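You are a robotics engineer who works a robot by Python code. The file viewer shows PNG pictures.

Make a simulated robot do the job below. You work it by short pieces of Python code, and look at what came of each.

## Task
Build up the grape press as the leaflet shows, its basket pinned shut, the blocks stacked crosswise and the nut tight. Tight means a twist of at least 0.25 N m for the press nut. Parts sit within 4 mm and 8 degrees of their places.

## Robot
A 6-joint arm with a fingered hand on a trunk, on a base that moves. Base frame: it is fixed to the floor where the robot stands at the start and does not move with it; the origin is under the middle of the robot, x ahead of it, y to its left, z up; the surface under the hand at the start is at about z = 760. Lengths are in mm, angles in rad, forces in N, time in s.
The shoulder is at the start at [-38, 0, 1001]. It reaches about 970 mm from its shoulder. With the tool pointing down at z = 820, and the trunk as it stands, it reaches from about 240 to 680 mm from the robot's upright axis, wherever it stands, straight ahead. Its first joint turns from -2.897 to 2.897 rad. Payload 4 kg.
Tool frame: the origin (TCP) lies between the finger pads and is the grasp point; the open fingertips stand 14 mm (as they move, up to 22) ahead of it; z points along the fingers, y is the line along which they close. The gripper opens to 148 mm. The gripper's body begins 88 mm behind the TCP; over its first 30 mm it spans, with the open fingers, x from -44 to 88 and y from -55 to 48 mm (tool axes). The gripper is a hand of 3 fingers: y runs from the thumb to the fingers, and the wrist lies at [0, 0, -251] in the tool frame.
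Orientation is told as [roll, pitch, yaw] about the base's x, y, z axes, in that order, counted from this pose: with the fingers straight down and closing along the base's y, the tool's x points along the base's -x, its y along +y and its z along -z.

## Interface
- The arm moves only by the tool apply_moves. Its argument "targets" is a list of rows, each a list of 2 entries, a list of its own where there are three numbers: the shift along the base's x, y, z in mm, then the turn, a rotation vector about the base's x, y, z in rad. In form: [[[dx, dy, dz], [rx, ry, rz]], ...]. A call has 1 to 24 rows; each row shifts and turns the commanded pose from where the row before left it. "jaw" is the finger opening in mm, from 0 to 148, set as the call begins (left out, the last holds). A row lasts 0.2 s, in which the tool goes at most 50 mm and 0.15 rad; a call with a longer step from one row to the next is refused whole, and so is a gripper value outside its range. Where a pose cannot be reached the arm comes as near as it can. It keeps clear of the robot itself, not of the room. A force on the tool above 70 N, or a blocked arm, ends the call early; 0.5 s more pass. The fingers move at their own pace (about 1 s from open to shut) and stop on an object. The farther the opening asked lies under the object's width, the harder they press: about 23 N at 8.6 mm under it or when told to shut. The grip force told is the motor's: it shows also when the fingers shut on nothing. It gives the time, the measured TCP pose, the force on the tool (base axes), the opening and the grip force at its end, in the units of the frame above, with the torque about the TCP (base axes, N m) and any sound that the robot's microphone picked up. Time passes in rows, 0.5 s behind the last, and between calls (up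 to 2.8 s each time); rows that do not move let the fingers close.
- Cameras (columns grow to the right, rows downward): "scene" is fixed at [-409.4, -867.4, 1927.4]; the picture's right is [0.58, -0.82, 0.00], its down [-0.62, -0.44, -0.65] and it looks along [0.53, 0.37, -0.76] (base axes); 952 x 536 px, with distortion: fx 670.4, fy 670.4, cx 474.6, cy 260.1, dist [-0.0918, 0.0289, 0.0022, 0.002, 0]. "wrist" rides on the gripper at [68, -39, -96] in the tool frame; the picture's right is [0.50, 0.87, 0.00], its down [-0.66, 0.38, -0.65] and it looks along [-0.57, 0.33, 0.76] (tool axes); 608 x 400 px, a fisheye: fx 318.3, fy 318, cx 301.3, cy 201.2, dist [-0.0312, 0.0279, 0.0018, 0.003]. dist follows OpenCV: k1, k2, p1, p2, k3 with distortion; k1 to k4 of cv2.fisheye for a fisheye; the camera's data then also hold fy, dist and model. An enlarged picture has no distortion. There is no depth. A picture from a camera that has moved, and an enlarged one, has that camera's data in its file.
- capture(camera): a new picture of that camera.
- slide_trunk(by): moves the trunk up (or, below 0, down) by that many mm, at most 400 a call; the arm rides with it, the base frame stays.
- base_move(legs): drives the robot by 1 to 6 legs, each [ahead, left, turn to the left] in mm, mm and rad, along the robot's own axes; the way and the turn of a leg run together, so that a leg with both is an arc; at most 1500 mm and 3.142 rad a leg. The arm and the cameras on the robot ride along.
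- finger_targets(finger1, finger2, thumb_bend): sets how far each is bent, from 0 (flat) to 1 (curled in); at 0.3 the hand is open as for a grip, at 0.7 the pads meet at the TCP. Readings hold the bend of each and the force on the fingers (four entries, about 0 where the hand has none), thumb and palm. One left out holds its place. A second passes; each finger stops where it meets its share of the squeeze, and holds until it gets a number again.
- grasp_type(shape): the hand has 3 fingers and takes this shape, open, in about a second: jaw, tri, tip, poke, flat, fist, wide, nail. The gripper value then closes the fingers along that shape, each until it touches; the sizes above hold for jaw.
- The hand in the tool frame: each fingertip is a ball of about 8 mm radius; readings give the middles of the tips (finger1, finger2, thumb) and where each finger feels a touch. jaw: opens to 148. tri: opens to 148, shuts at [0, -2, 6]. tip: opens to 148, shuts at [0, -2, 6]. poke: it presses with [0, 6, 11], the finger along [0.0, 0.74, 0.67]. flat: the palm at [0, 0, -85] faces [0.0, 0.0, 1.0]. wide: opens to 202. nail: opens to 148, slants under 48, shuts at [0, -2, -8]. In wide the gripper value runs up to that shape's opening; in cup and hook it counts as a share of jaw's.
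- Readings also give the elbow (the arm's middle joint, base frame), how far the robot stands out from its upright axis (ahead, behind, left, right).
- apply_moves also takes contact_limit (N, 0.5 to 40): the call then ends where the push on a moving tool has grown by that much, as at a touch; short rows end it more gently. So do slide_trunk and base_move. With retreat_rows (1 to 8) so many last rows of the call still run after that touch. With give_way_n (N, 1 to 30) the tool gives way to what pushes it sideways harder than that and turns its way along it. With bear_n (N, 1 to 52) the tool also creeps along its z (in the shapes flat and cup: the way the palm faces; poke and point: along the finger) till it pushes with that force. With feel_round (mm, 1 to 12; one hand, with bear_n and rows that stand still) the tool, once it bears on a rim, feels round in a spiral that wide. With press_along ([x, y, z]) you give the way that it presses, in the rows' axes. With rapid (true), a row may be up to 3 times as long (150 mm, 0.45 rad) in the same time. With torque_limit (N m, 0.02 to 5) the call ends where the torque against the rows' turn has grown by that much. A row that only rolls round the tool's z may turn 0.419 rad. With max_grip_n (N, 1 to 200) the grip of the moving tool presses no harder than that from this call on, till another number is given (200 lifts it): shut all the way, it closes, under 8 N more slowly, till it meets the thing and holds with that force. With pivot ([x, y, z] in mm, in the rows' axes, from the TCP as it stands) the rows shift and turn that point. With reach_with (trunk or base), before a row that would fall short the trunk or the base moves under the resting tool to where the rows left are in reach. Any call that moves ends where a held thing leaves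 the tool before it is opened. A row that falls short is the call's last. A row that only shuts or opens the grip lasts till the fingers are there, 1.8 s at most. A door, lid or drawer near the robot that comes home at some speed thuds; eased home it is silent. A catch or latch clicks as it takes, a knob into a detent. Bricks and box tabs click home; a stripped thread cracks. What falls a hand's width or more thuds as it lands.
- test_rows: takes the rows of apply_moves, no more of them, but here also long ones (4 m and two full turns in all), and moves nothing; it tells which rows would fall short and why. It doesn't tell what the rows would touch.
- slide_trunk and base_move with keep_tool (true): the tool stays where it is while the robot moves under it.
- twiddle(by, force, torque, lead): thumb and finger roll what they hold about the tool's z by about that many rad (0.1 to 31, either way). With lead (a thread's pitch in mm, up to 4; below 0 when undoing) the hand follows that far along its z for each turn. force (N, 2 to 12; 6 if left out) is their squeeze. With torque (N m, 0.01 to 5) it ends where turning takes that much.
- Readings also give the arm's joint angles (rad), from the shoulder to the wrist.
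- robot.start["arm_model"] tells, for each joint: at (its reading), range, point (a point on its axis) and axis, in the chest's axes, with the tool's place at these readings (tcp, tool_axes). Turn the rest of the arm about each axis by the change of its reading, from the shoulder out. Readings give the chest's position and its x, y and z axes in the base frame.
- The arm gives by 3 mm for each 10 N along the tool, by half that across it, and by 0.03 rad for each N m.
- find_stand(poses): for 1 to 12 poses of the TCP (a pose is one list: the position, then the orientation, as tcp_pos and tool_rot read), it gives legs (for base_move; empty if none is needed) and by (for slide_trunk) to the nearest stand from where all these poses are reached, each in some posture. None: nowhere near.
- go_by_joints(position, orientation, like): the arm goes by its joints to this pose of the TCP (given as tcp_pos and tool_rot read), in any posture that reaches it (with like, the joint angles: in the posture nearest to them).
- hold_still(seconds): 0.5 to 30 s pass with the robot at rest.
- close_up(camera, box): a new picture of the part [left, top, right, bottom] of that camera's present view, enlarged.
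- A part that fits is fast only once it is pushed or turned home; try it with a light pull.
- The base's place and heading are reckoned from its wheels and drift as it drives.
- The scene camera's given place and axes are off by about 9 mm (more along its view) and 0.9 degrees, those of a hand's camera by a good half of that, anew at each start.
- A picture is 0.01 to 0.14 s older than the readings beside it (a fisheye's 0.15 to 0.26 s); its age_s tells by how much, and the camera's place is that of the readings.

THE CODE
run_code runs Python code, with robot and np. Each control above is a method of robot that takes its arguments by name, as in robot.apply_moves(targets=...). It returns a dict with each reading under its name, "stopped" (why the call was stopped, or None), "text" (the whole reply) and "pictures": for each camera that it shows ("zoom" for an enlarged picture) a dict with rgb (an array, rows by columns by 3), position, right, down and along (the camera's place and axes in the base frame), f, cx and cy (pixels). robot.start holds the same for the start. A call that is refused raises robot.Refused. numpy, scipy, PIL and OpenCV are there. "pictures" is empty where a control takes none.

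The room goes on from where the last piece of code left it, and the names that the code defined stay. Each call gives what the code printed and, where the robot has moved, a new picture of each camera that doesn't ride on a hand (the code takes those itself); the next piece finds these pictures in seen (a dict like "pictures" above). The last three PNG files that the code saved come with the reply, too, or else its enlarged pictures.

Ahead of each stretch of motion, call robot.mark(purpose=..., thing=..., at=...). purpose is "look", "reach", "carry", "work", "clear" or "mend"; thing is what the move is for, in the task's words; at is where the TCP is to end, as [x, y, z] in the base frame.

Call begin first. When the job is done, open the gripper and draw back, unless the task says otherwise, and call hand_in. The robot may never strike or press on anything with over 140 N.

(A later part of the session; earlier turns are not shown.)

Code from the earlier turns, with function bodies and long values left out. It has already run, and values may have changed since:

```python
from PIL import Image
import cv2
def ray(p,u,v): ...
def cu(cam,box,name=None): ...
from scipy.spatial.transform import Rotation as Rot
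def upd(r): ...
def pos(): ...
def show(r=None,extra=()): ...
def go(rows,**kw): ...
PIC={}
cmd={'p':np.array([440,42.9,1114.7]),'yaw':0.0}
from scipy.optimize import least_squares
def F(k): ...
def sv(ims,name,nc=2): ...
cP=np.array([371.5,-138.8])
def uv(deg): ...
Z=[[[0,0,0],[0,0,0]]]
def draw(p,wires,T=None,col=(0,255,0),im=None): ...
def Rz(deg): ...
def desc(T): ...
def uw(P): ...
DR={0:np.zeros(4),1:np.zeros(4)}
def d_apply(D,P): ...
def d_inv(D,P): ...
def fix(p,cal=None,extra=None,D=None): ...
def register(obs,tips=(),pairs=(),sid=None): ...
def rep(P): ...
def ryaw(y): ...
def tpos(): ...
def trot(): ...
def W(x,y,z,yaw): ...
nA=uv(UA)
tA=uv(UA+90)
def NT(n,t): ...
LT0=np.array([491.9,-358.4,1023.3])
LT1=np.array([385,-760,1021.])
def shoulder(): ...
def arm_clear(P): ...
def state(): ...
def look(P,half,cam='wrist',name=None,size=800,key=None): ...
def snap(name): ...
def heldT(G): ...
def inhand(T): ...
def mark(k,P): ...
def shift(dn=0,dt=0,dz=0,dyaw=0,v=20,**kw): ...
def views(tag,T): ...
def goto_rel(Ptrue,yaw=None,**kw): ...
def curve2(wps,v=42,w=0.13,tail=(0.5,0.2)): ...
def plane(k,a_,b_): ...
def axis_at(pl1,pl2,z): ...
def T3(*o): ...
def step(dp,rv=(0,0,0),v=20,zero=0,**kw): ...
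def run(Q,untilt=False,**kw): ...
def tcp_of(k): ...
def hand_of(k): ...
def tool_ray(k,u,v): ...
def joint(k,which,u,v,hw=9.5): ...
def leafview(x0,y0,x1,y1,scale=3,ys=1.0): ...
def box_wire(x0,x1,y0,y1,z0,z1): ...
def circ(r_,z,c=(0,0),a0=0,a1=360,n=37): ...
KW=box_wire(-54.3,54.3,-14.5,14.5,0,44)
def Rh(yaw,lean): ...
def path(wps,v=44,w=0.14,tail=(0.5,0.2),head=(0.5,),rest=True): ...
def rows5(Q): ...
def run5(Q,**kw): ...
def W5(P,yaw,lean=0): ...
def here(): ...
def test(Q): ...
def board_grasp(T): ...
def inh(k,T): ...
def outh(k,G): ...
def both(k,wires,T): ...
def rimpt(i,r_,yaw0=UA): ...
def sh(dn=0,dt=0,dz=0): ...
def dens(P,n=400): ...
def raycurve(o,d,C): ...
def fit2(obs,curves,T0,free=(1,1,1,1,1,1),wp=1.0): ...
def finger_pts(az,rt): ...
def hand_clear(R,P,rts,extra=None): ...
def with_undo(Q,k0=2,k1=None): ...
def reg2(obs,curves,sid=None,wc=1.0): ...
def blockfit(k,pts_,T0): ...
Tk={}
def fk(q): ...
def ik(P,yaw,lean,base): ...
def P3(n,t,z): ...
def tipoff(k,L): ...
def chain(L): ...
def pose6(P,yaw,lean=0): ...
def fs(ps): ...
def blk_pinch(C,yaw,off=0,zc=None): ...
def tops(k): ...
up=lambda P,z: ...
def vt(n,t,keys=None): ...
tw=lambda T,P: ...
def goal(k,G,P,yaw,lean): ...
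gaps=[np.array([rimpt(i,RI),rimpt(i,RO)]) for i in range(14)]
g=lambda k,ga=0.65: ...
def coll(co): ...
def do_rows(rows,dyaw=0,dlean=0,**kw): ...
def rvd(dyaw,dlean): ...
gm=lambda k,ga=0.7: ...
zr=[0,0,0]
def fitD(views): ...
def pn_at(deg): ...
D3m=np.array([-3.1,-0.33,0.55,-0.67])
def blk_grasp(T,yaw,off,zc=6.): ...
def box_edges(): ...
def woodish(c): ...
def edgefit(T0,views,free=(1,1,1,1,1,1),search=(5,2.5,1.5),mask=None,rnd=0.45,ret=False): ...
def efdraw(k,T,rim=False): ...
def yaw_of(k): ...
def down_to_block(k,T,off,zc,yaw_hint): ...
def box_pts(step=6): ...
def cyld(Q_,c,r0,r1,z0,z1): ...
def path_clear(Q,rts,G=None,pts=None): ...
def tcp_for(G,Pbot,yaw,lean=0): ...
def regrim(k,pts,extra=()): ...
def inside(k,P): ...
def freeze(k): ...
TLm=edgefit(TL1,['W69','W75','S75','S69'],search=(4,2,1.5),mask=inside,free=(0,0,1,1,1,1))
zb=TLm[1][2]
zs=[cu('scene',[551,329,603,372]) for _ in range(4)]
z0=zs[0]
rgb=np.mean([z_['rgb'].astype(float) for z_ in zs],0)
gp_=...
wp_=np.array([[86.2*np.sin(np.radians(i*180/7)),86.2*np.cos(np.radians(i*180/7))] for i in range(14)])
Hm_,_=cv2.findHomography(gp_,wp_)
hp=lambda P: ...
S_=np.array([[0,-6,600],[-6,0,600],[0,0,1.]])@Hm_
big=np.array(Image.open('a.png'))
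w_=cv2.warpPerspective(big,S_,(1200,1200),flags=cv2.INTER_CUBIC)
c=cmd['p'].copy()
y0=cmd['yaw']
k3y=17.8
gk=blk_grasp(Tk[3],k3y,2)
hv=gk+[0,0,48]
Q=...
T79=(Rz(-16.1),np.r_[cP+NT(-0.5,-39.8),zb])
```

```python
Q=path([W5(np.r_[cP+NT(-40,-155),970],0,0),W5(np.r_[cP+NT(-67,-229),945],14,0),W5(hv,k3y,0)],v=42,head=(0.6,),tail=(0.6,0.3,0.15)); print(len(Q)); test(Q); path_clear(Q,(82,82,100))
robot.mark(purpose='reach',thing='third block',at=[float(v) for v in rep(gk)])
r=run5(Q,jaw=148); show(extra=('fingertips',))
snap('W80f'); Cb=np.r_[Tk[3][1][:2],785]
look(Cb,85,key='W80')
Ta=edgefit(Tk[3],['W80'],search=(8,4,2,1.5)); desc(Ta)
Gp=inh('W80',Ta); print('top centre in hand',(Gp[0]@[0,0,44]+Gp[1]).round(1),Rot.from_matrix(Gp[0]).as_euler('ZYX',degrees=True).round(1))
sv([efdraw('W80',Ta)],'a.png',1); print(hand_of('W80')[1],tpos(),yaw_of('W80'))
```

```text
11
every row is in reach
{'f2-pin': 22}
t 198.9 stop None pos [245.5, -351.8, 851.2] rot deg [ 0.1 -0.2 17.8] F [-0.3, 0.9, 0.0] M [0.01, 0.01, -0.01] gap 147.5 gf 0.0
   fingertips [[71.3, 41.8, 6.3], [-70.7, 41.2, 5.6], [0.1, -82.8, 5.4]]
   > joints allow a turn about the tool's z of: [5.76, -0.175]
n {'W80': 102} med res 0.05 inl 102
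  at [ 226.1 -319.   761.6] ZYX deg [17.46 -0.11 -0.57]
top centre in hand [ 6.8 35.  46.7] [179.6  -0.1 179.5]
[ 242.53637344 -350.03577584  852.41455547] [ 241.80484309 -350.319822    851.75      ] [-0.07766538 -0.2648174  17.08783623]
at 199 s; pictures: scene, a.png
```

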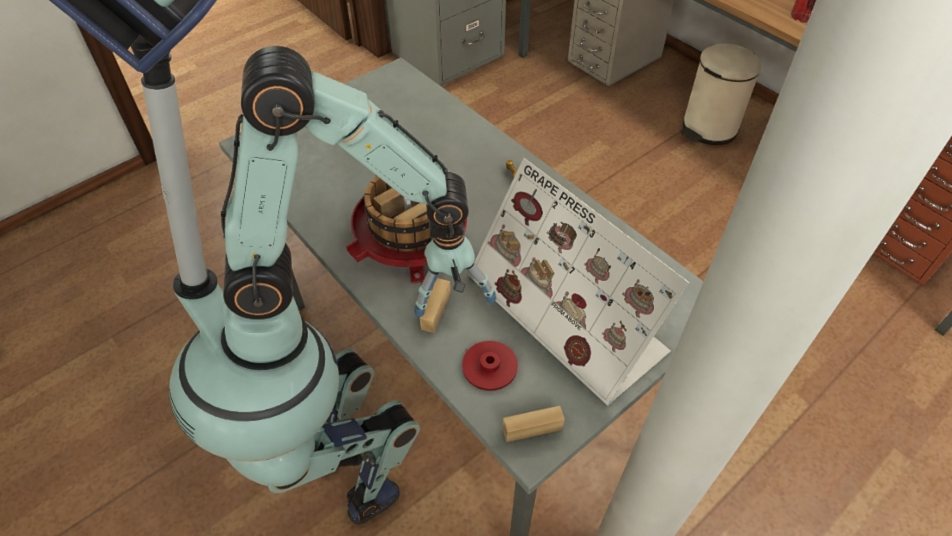

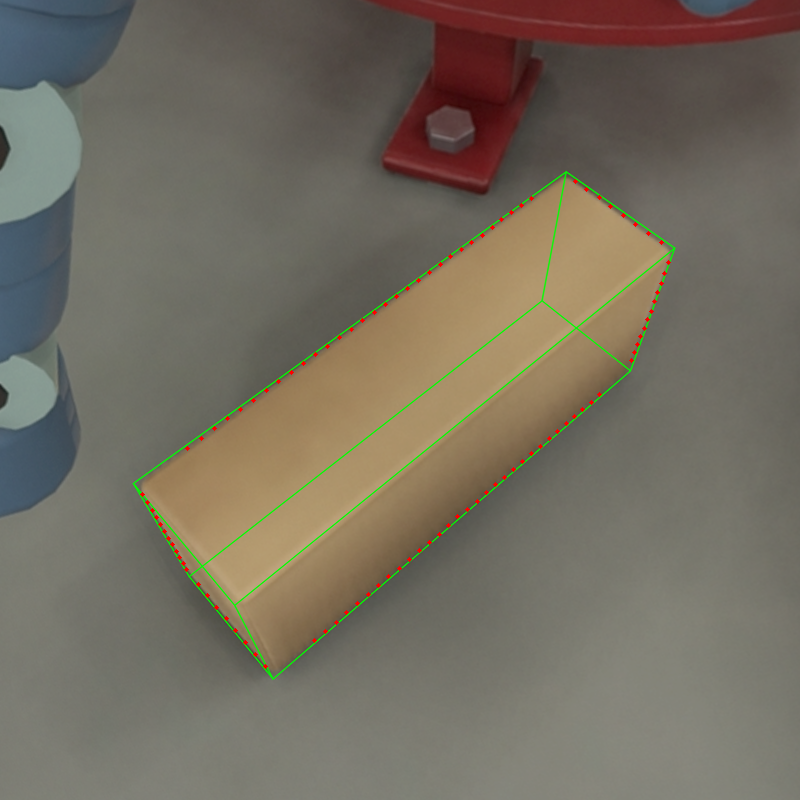

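```python
cmd['p']=pos().copy()
Q=down_to_block('W80',Ta,2,6.5,k3y)
r=run5(Q); show(extra=('finger forces',))
look(Cb+[0,0,8],85,key='W81'); T81=edgefit(Ta,['W81'],search=(6,3,1.5)); desc(T81); Gp=inh('W81',T81); tc=Gp[0]@[0,0,44]+Gp[1]; print('top centre in hand',tc.round(1),Rot.from_matrix(Gp[0]).as_euler('ZYX',degrees=True).round(1))
assert abs(tc[0])<3.5 and 29<tc[1]<39 and -4<tc[2]<2.5
r=upd(robot.finger_targets(finger1=0.5,finger2=0.5)); show(extra=('finger forces','fingertips'))
look(Cb+[0,0,8],85,key='W82'); Tq=outh('W82',(Gp[0],Gp[1]-[0,4,0])); T82=edgefit(Tq,['W82'],search=(5,3,1.5)); Gp=inh('W82',T82); print('top centre in hand',(Gp[0]@[0,0,44]+Gp[1]).round(1),Rot.from_matrix(Gp[0]).as_euler('ZYX',degrees=True).round(1))
sv([efdraw('W82',T82)],'a.png',1)
```

```text
move [ -6.4  -1.  -47.3] turn 0.38
t 200.3 stop None pos [238.9, -351.6, 803.6] rot deg [ 0.1 -0.2 18.2] F [-0.3, 0.5, -0.2] M [0.03, -0.01, -0.02] gap 147.5 gf 0.1
   finger forces [0.0, 0.0, 0.0, 0.0, 0.1, 0.1]
   > joints allow a turn about the tool's z of: [5.76, -0.175]
n {'W81': 97} med res 0.06 inl 97
  at [ 226.8 -317.6  762.3] ZYX deg [17.69  0.19  0.17]
top centre in hand [-1.1 34.  -0.6] [ 179.8   -0.4 -179.9]
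t 201.6 stop None pos [238.9, -351.6, 803.7] rot deg [ 0.  -0.2 18.2] F [0.1, 0.2, 0.3] M [0.02, 0.01, 0.02] gap 114.1 gf 7.8
   finger forces [7.8, 7.4, 0.1, 0.1, 0.1, 0.0]
   fingertips [[61.4, 32.3, 9.2], [-59.8, 31.2, 8.5], [0.3, -82.5, 6.0]]
   > mean force: [0.1, 0.18, 0.23]
   > touch: [[54.6, 32.2, 7.0], [-54.7, 30.7, 7.5], -]
n {'W82': 82} med res 0.05 inl 82
top centre in hand [ 2.7 29.4 -0.7] [-179.1   -0.2 -180. ]
at 202 s; pictures: scene, a.png
```

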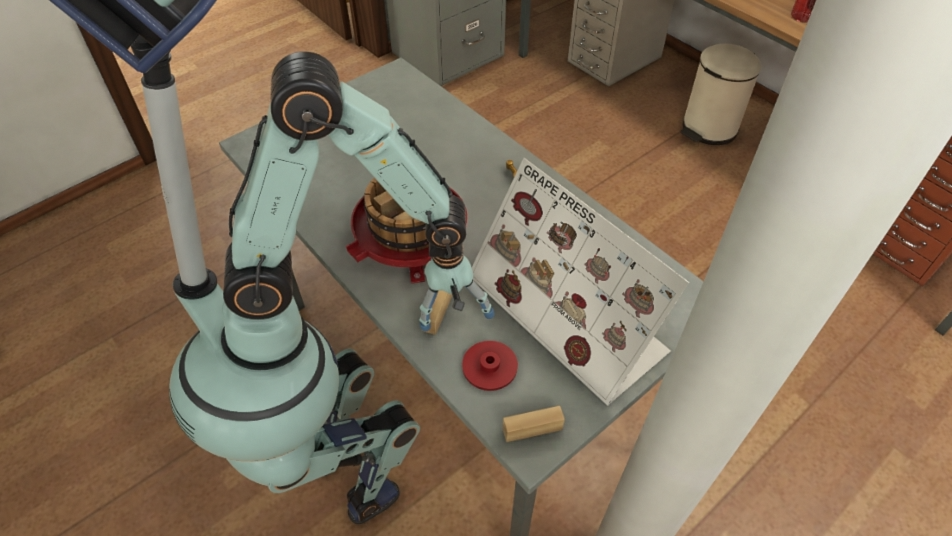

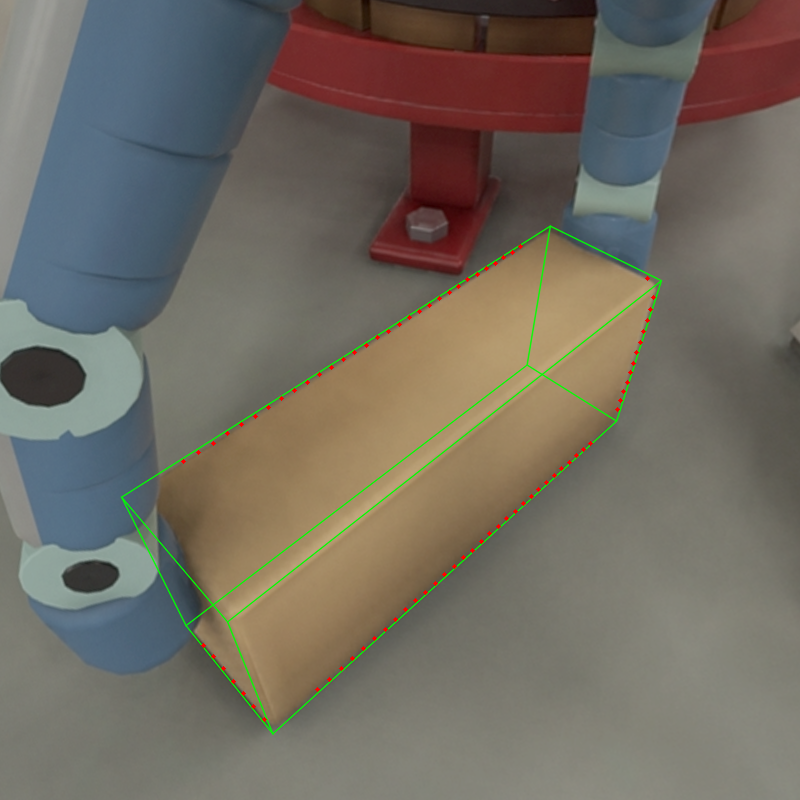

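```python
Gk=(Gp[0],Gp[1]*[0,1,1]+[1.6,0,0])
yF=74.5; zb2=zb+44; PFb=np.r_[cP+NT(37.6,0),zb2]
hv=tcp_for(Gk,PFb+[0,0,26],yF); print(hv,uw(hv))
c=here()
Q=path([W5(c+[0,0,45],18,0),W5(np.r_[cP+NT(-55,-222),945],24,0),W5(np.r_[cP+NT(15,-145),995],42,0),W5(np.r_[cP+NT(64,-45),988],64,0),W5(hv+[*NT(2,-6),18],yF-2,0),W5(hv,yF,0)],v=40,head=(0.4,0.7),tail=(0.6,0.3,0.15)); print(len(Q)); test(Q); path_clear(Q,(69,69,82),Gk)
print(robot.test_rows(targets=rows5(np.array([Q[0],Q[6],Q[10],Q[-1],Q[-1]+[0,0,-26,1.5,0]])))['text'].split('\n')[0])
```

```text
[ 436.47415421 -155.15854015  948.98353385] [66.98270338  1.6       ]
16
every row is in reach
{'held-pin': 12, 'held-sp': 15, 'held-wall': 7}
every row is in reach
at 202 s; pictures: scene
```

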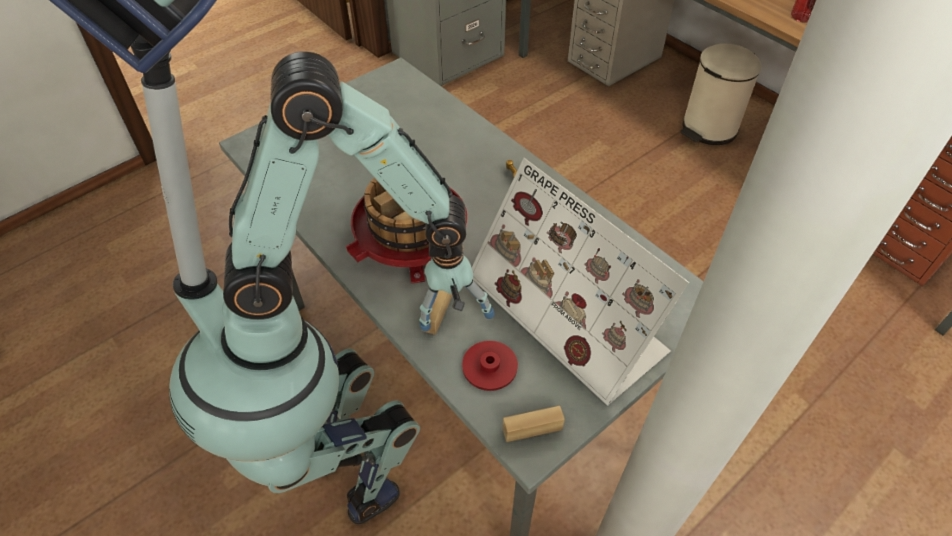

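```python
Q=path([W5(c+[0,0,48],18,0),W5(np.r_[cP+NT(-58,-225),958],24,0),W5(np.r_[cP+NT(15,-148),1003],42,0),W5(np.r_[cP+NT(66,-45),992],64,0),W5(hv+[*NT(2,-6),18],yF-2,0),W5(hv,yF,0)],v=40,head=(0.4,0.7),tail=(0.6,0.3,0.15)); test(Q); path_clear(Q,(69,69,82),Gk)
robot.mark(purpose='carry',thing='third block',at=[float(v) for v in rep(tcp_for(Gk,PFb,yF))])
r=run5(Q); show(extra=('finger forces','joint angles'))
snap('W83f'); Tg=outh('W83f',Gk); desc(Tg); print(uw(Tg[1]))
look(np.r_[cP+NT(15,0),905],105,key='W83',size=1000); look(np.r_[cP+NT(25,0),920],115,cam='scene',key='S83',size=1000)
T83=edgefit(Tg,['W83'],search=(5,3,1.5)); desc(T83)
sv([draw(PIC['W83'],gaps,None,im=efdraw('W83',T83))],'a.png',1); sv([both('S83',KW,T83)],'b.png',1)
```

```text
every row is in reach
{'held-pin': 21, 'held-sp': 15, 'held-wall': 7}
t 205.3 stop None pos [437.6, -155.3, 949.4] rot deg [ 0.2 -0.1 74.4] F [0.2, -0.2, -1.4] M [-0.01, -0.04, -0.02] gap 113.6 gf 7.8
   finger forces [7.8, 7.8, 0.0, 0.0, 0.1, 0.0]
   joint angles [-0.208, 0.101, 0.0, 1.824, -0.044, 1.025, -2.902]
   > touch: [[55.0, 32.0, 6.6], [-55.2, 31.3, 6.8], -]
   > joints allow a turn about the tool's z of: [5.934, 0.0]
  at [ 408.3 -148.2  907.4] ZYX deg [72.83  0.16  0.26]
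[37.9984997   0.76566878]
n {'W83': 79} med res 0.09 inl 76
  at [ 409.2 -148.8  907. ] ZYX deg [73.26  0.54 -0.67]
at 205 s; pictures: scene, a.png, b.png
```

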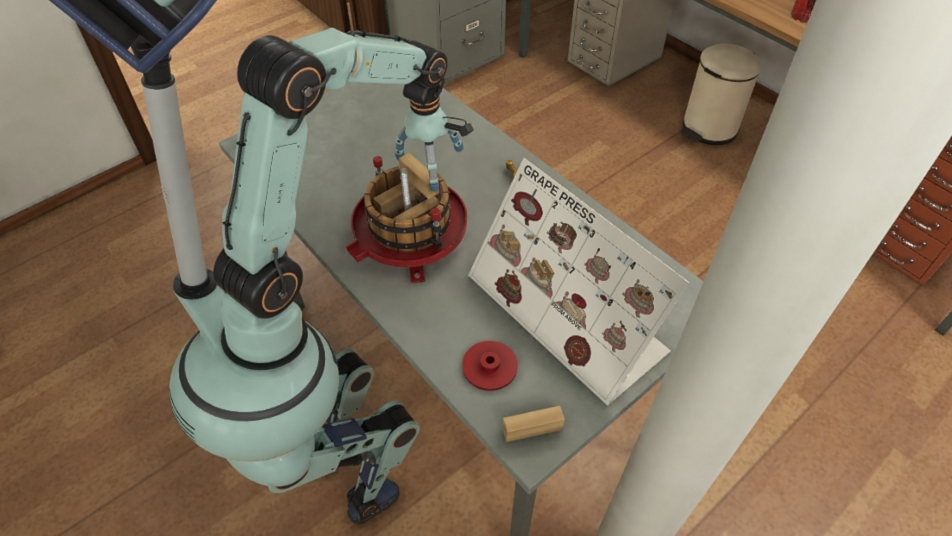

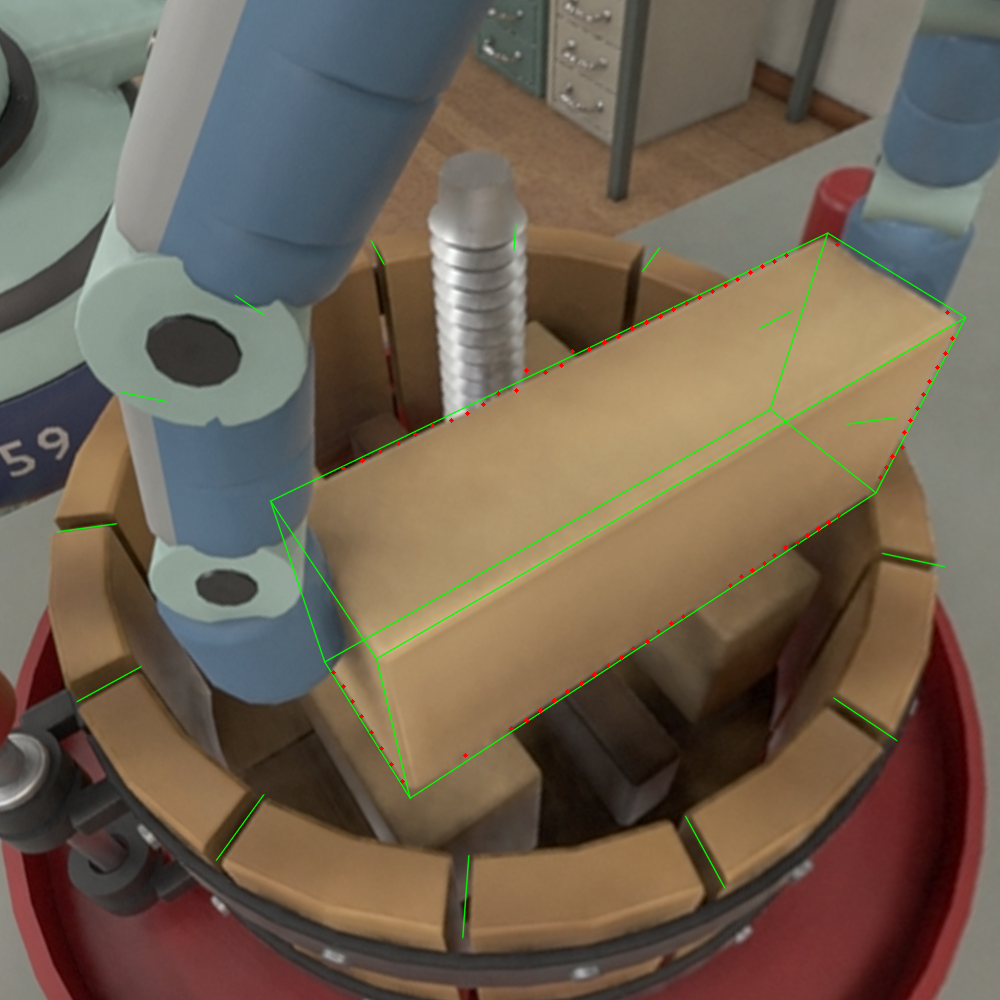

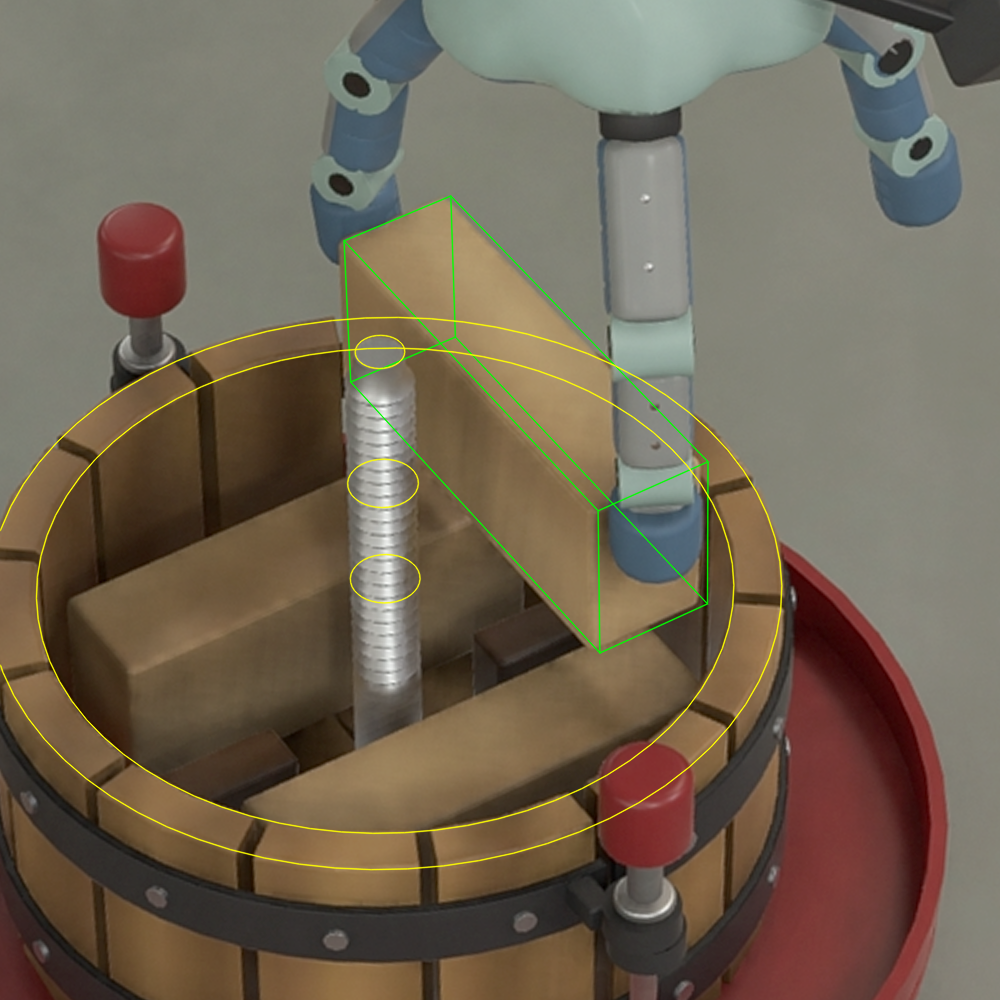

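```python
Gk=inh('W83',T83)
regrim('W83',[(461,855),(256,793),(135,667),(113,521),(680,818),(829,700),(879,559),(636,271),(380,262)],[('spt','W83',476,172)]); freeze('W83')
Tw=outh('W83',Gk); desc(Tw); print(uw(Tw[1]))
T83=edgefit(Tw,['W83','S83'],search=(3,2,1.5)); desc(T83); print(uw(T83[1]))
Gk=inh('W83',T83); print('top centre in hand',(Gk[0]@[0,0,44]+Gk[1]).round(1),Rot.from_matrix(Gk[0]).as_euler('ZYX',degrees=True).round(1))
print(uw(hand_of('W83')[1]),hand_of('W83')[1][2])
im=draw(PIC['W83'],KW,TLm,im=draw(PIC['W83'],KW,T79))[500:950,300:900]
im2=draw(PIC['S83'],KW,TLm,im=draw(PIC['S83'],KW,T79))[450:900,50:750]
Image.fromarray(np.hstack([im,im2])).resize((1950,675),Image.BICUBIC).save('a.png')
```

```text
drift [-2.09  0.68  0.27 -0.55] pts [0.2 0.3 0.3 0.7 0.4 0.3 1.  0.7 0.5 1.2] curves []
  at [ 409.9 -147.7  906.7] ZYX deg [73.38  0.54 -0.67]
[39.3779242   1.65474683]
n {'W83': 79, 'S83': 68} med res 0.31 inl 124
  at [ 409.5 -146.2  905.6] ZYX deg [72.92 -0.2  -0.72]
[38.62143754  3.06202295]
top centre in hand [ 0.6 29.9  0.8] [-179.1    0.1  179.1]
[67.94792844  3.16082058] 950.2987437600725
at 205 s; pictures: a.png
```

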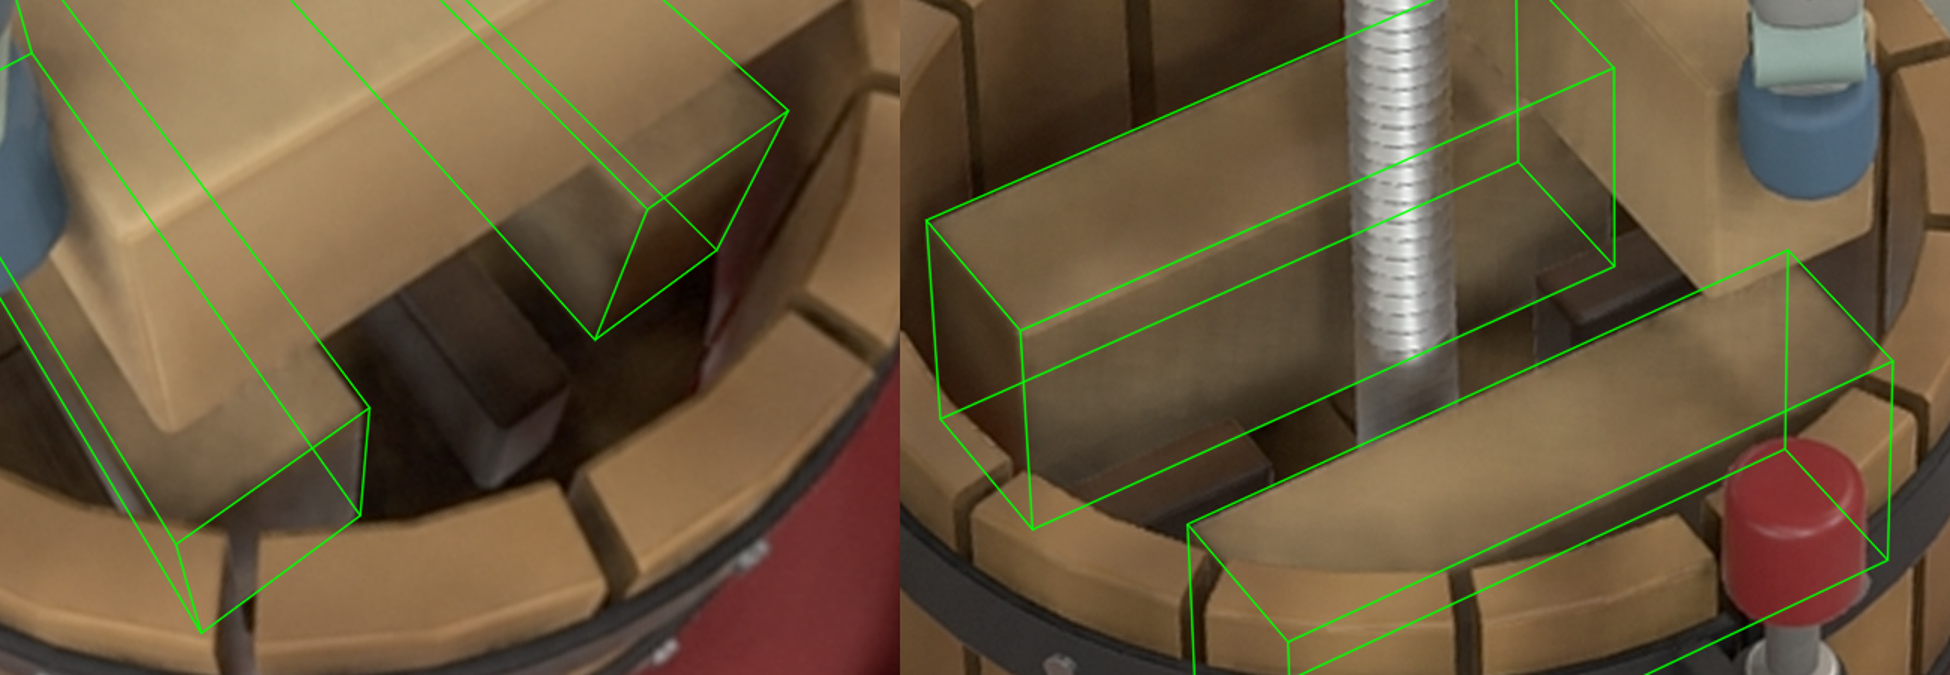

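```python
def spindle_off(k,rows_):
    out=[]
    for y,xl,xr in rows_:
        o,d1=ray(F(k),xl,y); _,d2=ray(F(k),xr,y); d=d1+d2; d/=np.linalg.norm(d)
        h=d[:2]/np.linalg.norm(d[:2]); lat=np.array([-h[1],h[0]]); s=(cP-o[:2])@h/np.linalg.norm(d[:2]); P=o+d*s
        out.append((round(P[2]),round(float((P[:2]-cP)@lat),2)))
    print(k,'lateral dir (n,t)',np.round([lat@nA,lat@tA],2),out)
spindle_off('W83',[(220,429,526),(300,435,525),(370,440,524)])
spindle_off('S83',[(420,347,415),(560,350,419),(720,354,422)])
look(np.r_[cP+NT(48,-30),870],38,key='W83z',size=900); PIC['W83z']['state']=PIC['W83']['state']
im=draw(PIC['W83z'],KW,T79,im=gm('W83z',0.6)); Image.fromarray(np.hstack([gm('W83z',0.6),im])).save('a.png')
```

```text
W83 lateral dir (n,t) [-0.55 -0.83] [(961, 1.24), (945, 1.28), (929, 1.35)]
S83 lateral dir (n,t) [-0.85  0.52] [(949, 0.02), (906, -0.05), (854, -0.01)]
at 205 s; pictures: a.png
```

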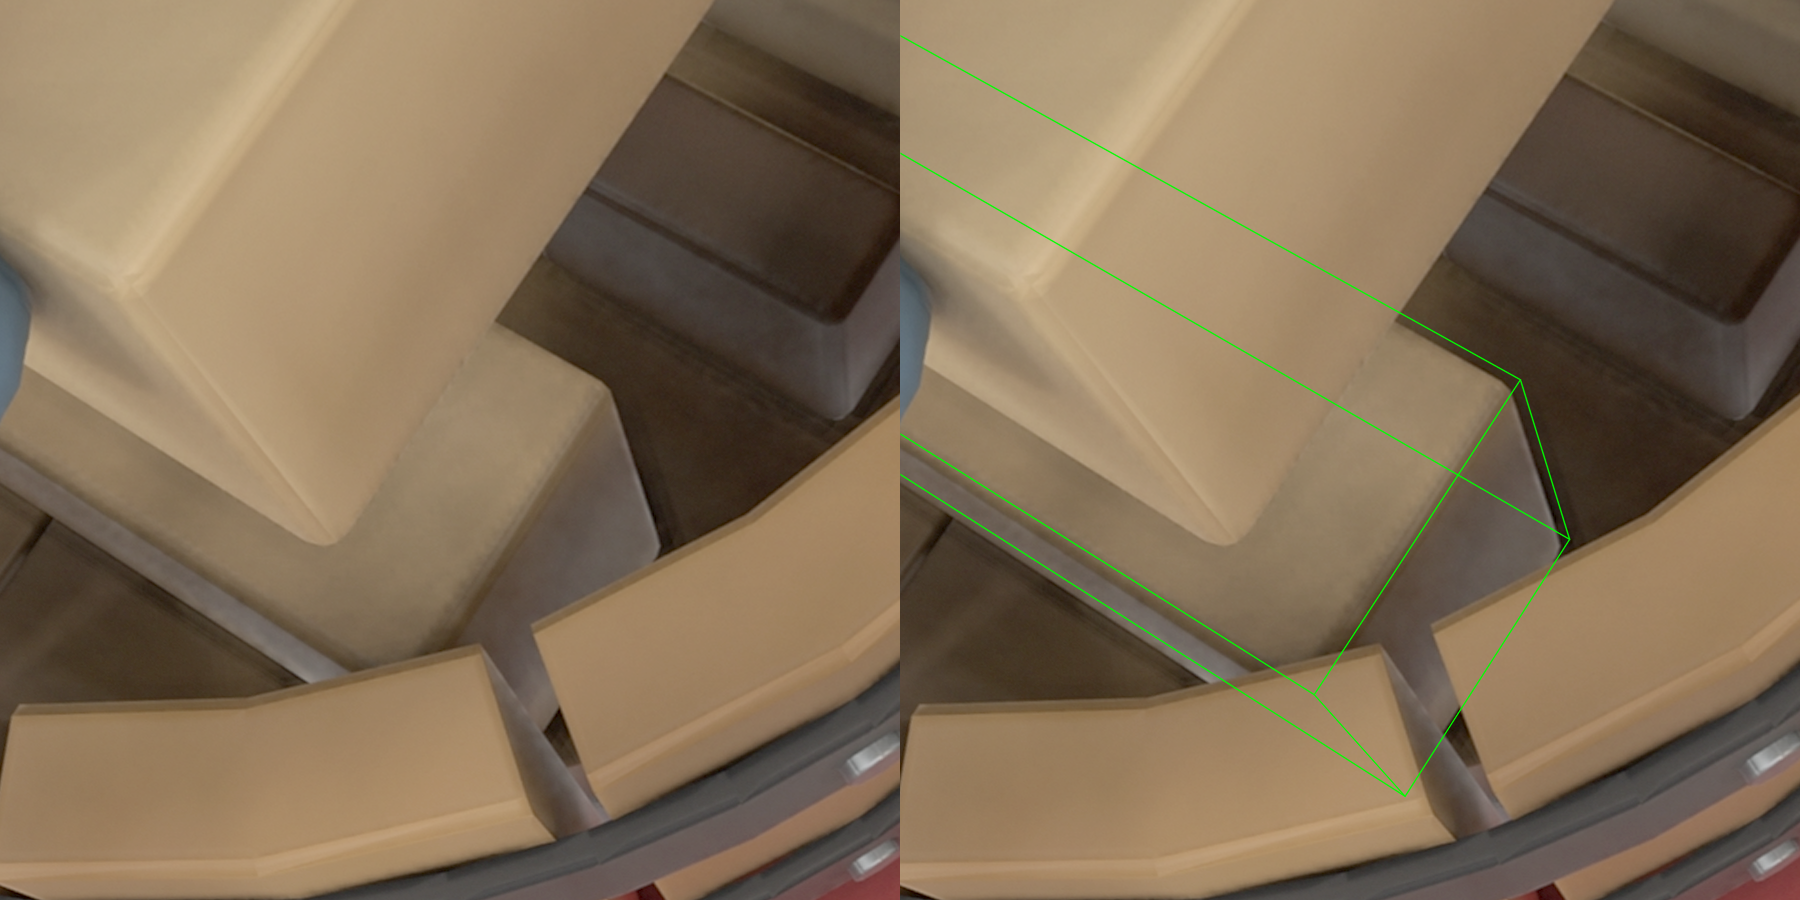

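```python
rv=rvd(1.2,0)
rows=[[sh(-0.6,-2.0,-1.5).tolist(),(rv*0.6).tolist()],[sh(-0.3,-1.2,-2.5).tolist(),(rv*0.4).tolist()]]+[[[0,0,-4.5],zr]]*3+[[[0,0,-3.5],zr]]+[[[0,0,-2.],zr]]*4+Z*2
r=do_rows(rows,1.2,0,contact_limit=4); show(extra=('finger forces',))
snap('W84f'); Tg=outh('W84f',Gk); desc(Tg); print(uw(Tg[1]))
look(np.r_[cP+NT(20,0),895],105,key='W84',size=900); look(np.r_[cP+NT(25,0),905],105,cam='scene',key='S84',size=900)
T84=edgefit(Tg,['S84'],search=(3,2,1.5),mask=inside,free=(0,0,1,1,1,0)); desc(T84); print(uw(T84[1]))
sv([draw(PIC['W84'],gaps,None,im=draw(PIC['W84'],KW,Tg)),efdraw('S84',T84)],'a.png')
```

```text
t 207.9 stop stopped in row 11: the force on the tool changed by as much as was asked; the commanded pose now lies on the row's line, as far along as the tool got pos [436.1, -157.0, 923.4] rot deg [ 0.2 -0.3 75.5] F [0.7, 0.3, 0.1] M [0.04, -0.02, -0.03] gap 113.5 gf 8.1
   finger forces [7.8, 7.7, 0.0, 0.0, 0.0, 0.0]
   > touch: [[55.0, 32.3, 6.9], [-54.8, 31.6, 6.6], -]
   > joints allow a turn about the tool's z of: [5.934, 0.0]
   > stopped in row 11: the force on the tool changed by as much as was asked; the commanded pose now lies on the row's line, as far along as the tool got
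  at [ 409.  -148.8  878.7] ZYX deg [73.93 -0.29 -0.73]
[38.76819081  0.35388714]
n {'S84': 60} med res 0.59 inl 30
  at [ 409.  -148.   878.7] ZYX deg [73.51 -0.29 -0.73]
[38.60245637  1.15819357]
at 208 s; pictures: scene, a.png
```

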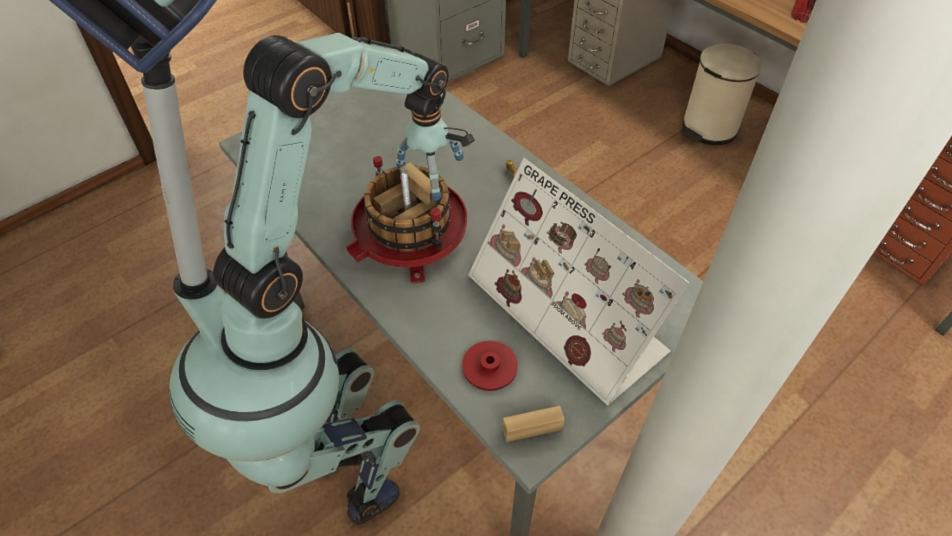

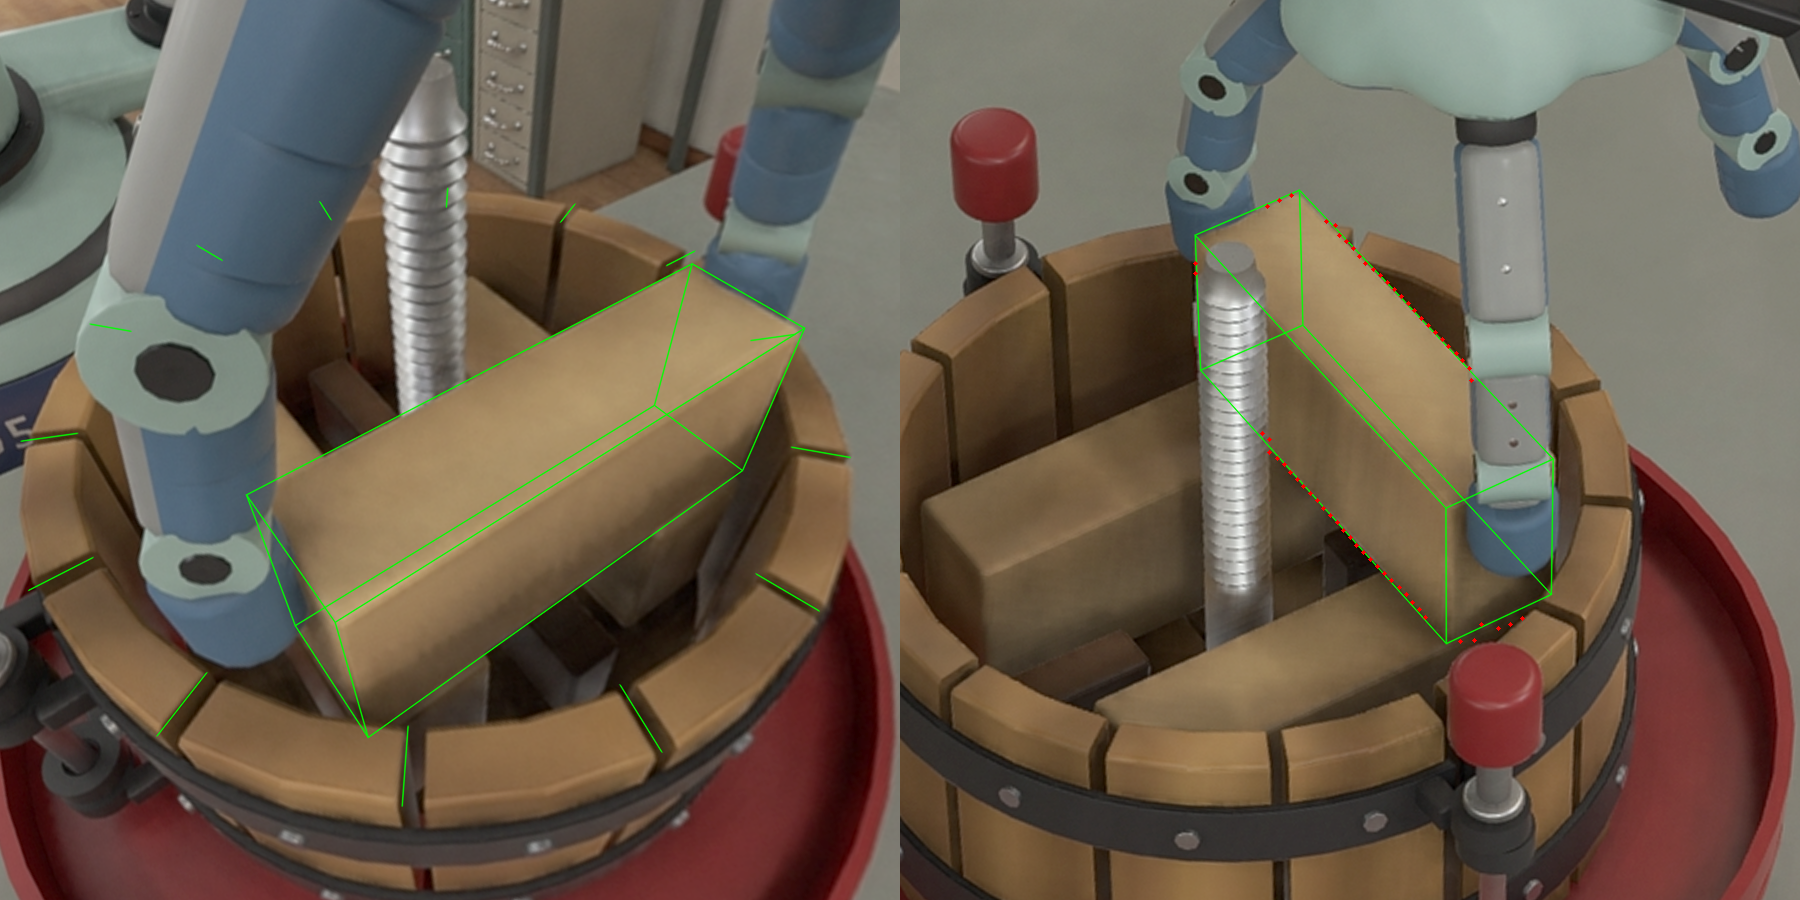

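```python
robot.mark(purpose='clear',thing='third block',at=[440.,-165.,990.])
r=upd(robot.finger_targets(finger1=0.3,finger2=0.3)); show(extra=('finger forces','fingertips'))
look(np.r_[cP+NT(20,0),895],105,key='W85',size=900); look(np.r_[cP+NT(25,0),905],105,cam='scene',key='S85',size=900)
T85=edgefit((Rz(73.8),T84[1]),['S85'],search=(3,2,1.5),mask=inside,free=(0,0,1,1,1,0)); desc(T85); print(uw(T85[1]))
sv([draw(PIC['W85'],gaps,None,im=draw(PIC['W85'],KW,T85)),efdraw('S85',T85)],'a.png')
```

```text
t 208.8 stop None pos [436.3, -157.5, 925.3] rot deg [ 0.2 -0.2 75.5] F [0.7, -0.1, 2.2] M [0.03, 0.06, -0.01] gap 115.4 gf 1.6
   finger forces [1.7, 1.8, 0.0, 0.1, 0.0, 0.0]
   fingertips [[61.7, 32.9, 10.7], [-63.2, 31.4, 11.0], [0.3, -82.5, 6.0]]
   > mean force: [-0.09, 0.24, 1.8]
   > touch: [[55.0, 32.3, -0.4], [-55.4, 32.6, -0.2], -]
n {'S85': 60} med res 0.45 inl 41
  at [ 408.3 -149.7  878.7] ZYX deg [73.55  0.    0.  ]
[38.37775041 -0.62546658]
at 209 s; pictures: scene, a.png
```

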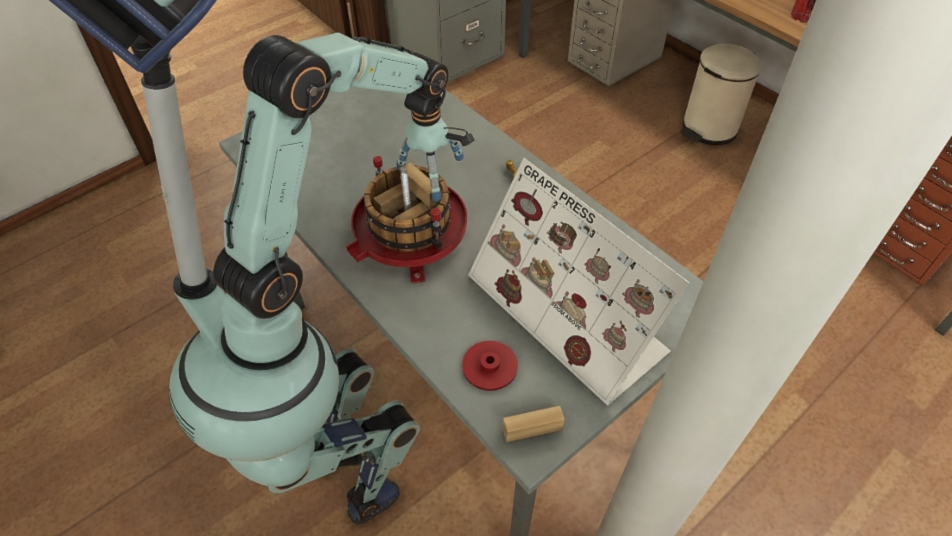

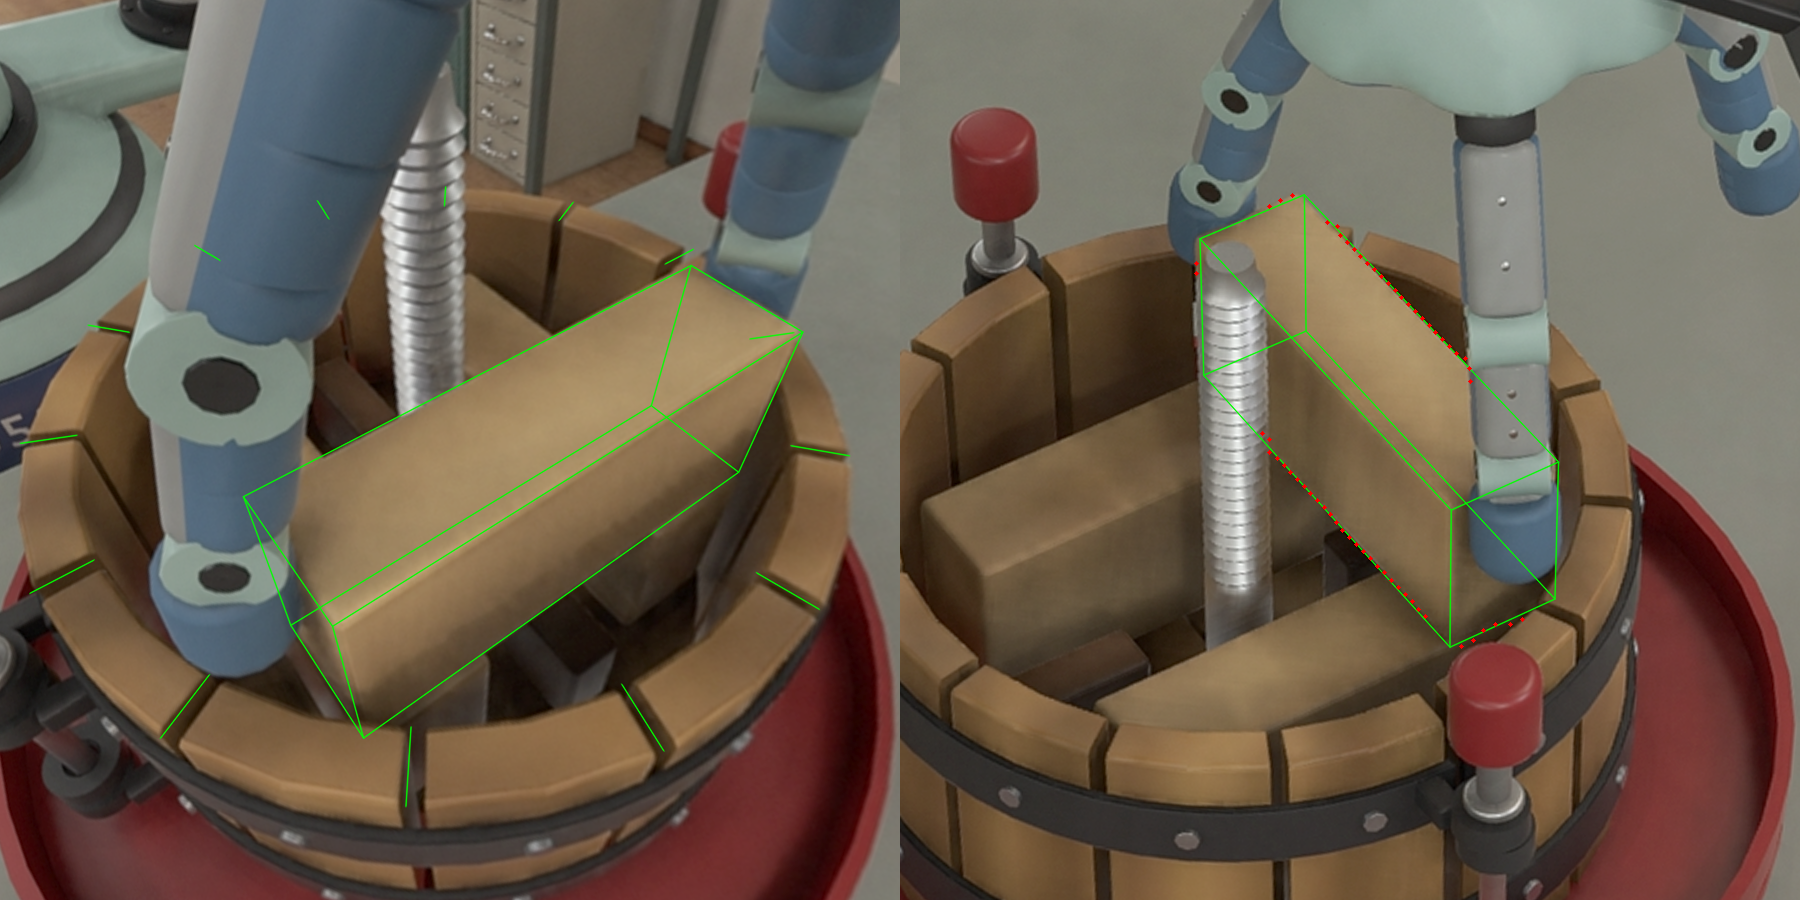

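```python
r=go(Z,jaw=148); show(extra=('finger forces','fingertips'))
DR[3]=D3m.copy(); desc(Tk[4]); cmd['p']=pos().copy(); c=here()
k4y=-42.3; gk=blk_grasp(Tk[4],k4y,2); hv=gk+[0,0,48]; print(uw(gk))
Q=path([W5(c+[0,0,35],73,0),W5(np.r_[cP+NT(55,-35),1005],60,0),W5(np.r_[cP+NT(-30,-170),1005],25,0),W5(np.r_[cP+NT(-105,-400),960],-20,0),W5(hv+[*NT(3,18),35],k4y+2,0),W5(hv,k4y,0)],v=46,w=0.146,head=(0.4,0.7),tail=(0.6,0.3,0.15)); print(len(Q)); test(Q); path_clear(Q,(82,82,82))
print(LT0,LT1)
def leaf_clear(Q):
    m=999
    for q in Q:
        R=Rh(q[3]+DR[3][3],q[4]); P=d_apply(DR[3],q[:3])
        W_=np.array([[71,41,6],[-71,41,6],[0,-82,6],[72,-41,-100],[0,0,-150],[0,0,-251]])@R.T+P
        for w,rad in zip(W_,(9,9,9,20,45,50)):
            n_,t_=w[:2]@nA,w[:2]@tA; s=np.clip(((n_-419)*150+(w[2]-760)*262)/(150**2+262**2),0,1)
            m=min(m,np.linalg.norm([n_-419-150*s,w[2]-760-262*s,max(t_+214,0,-630-t_)])-rad)
    print('leaflet',round(m))
leaf_clear(Q)
```

```text
t 209.5 stop None pos [437.1, -157.1, 922.6] rot deg [ 0.1 -0.2 75.5] F [-0.3, -1.1, 0.3] M [0.0, 0.01, 0.0] gap 148.0 gf 0.1
   finger forces [0.0, 0.2, 0.1, 0.0, 0.0, 0.0]
   fingertips [[65.1, 34.8, 11.1], [-65.5, 33.8, 11.1], [0.1, -84.1, 5.1]]
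   > mean force: [0.07, 0.07, 0.65]
   > joints allow a turn about the tool's z of: [5.934, 0.0]
  at [ 115.2 -628.1  760. ] ZYX deg [-42.25   0.     0.  ]
[-131.52199339 -570.28774669]
22
every row is in reach
{'f1-wall': 9, 'f1-pin': 25, 'f2-wall': 10, 'f2-sp': 24}
[ 491.9 -358.4 1023.3] [ 385. -760. 1021.]
leaflet 71
at 209 s; pictures: scene
```

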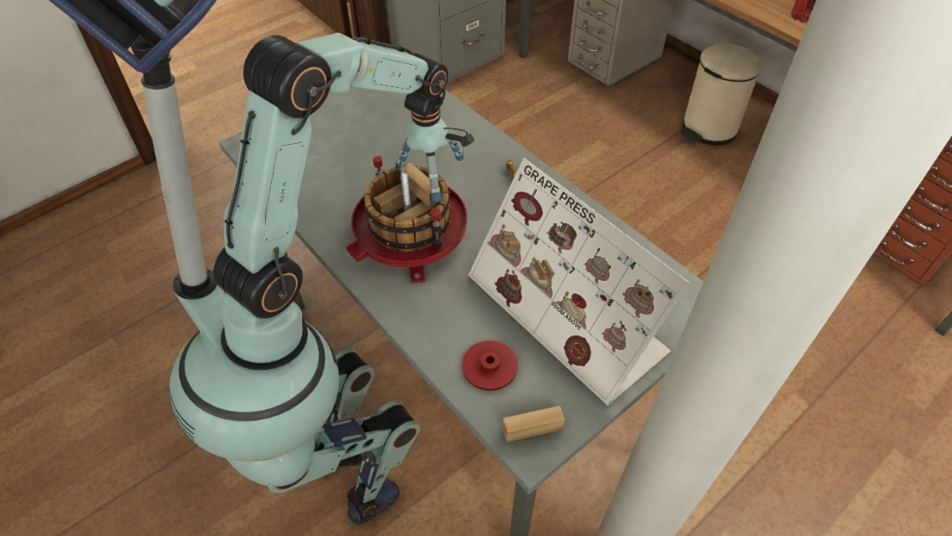

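```python
sc=robot.capture(camera='scene')['pictures']['scene']; sc['cam']='scene'; sc['state']=state(); PIC['Sfull']=sc
def vline(k,pts):
    out=[]
    for x,y in pts:
        o,d=ray(F(k),x,y); out.append(np.degrees(np.arctan2(d[1],d[0])))
    return o[:2],np.round(out,2)
L_=[vline('Sfull',[(808,2),(700,268),(597,533)]),vline('Sfull',[(950,75),(830,270),(710,480)]),vline('W49f',[(158,320),(156,395)]),vline('W49f',[(218,370),(218,395)])]
print(L_)
def res(z): 
    out=[]
    for (o,a),sg in zip(L_,(1,-1,-1,1)):
        u=uv(np.mean(a)); out.append(sg*((z[0]-o[0])*u[1]-(z[1]-o[1])*u[0])-z[2])
    return out
s=least_squares(res,[200,-950,100]); print(s.x.round(),s.fun.round(),s.x[:2]@nA,s.x[:2]@tA, gk)
```

```text
[(array([-406.136625  , -860.53282226]), array([6.22, 6.61, 5.48])), (array([-406.136625  , -860.53282226]), array([-5.93, -5.91, -7.84])), (array([284.06776099, -42.09604647]), array([-98.76, -98.56])), (array([284.06776099, -42.09604647]), array([-87.57, -87.84]))]
[ 239. -863.   75.] [-4. -3.  4.  3.] 460.73202621544823 -767.5171000074484 [  92.35863058 -653.19891587  804.        ]
at 209 s; pictures: none, as the robot has not moved
```

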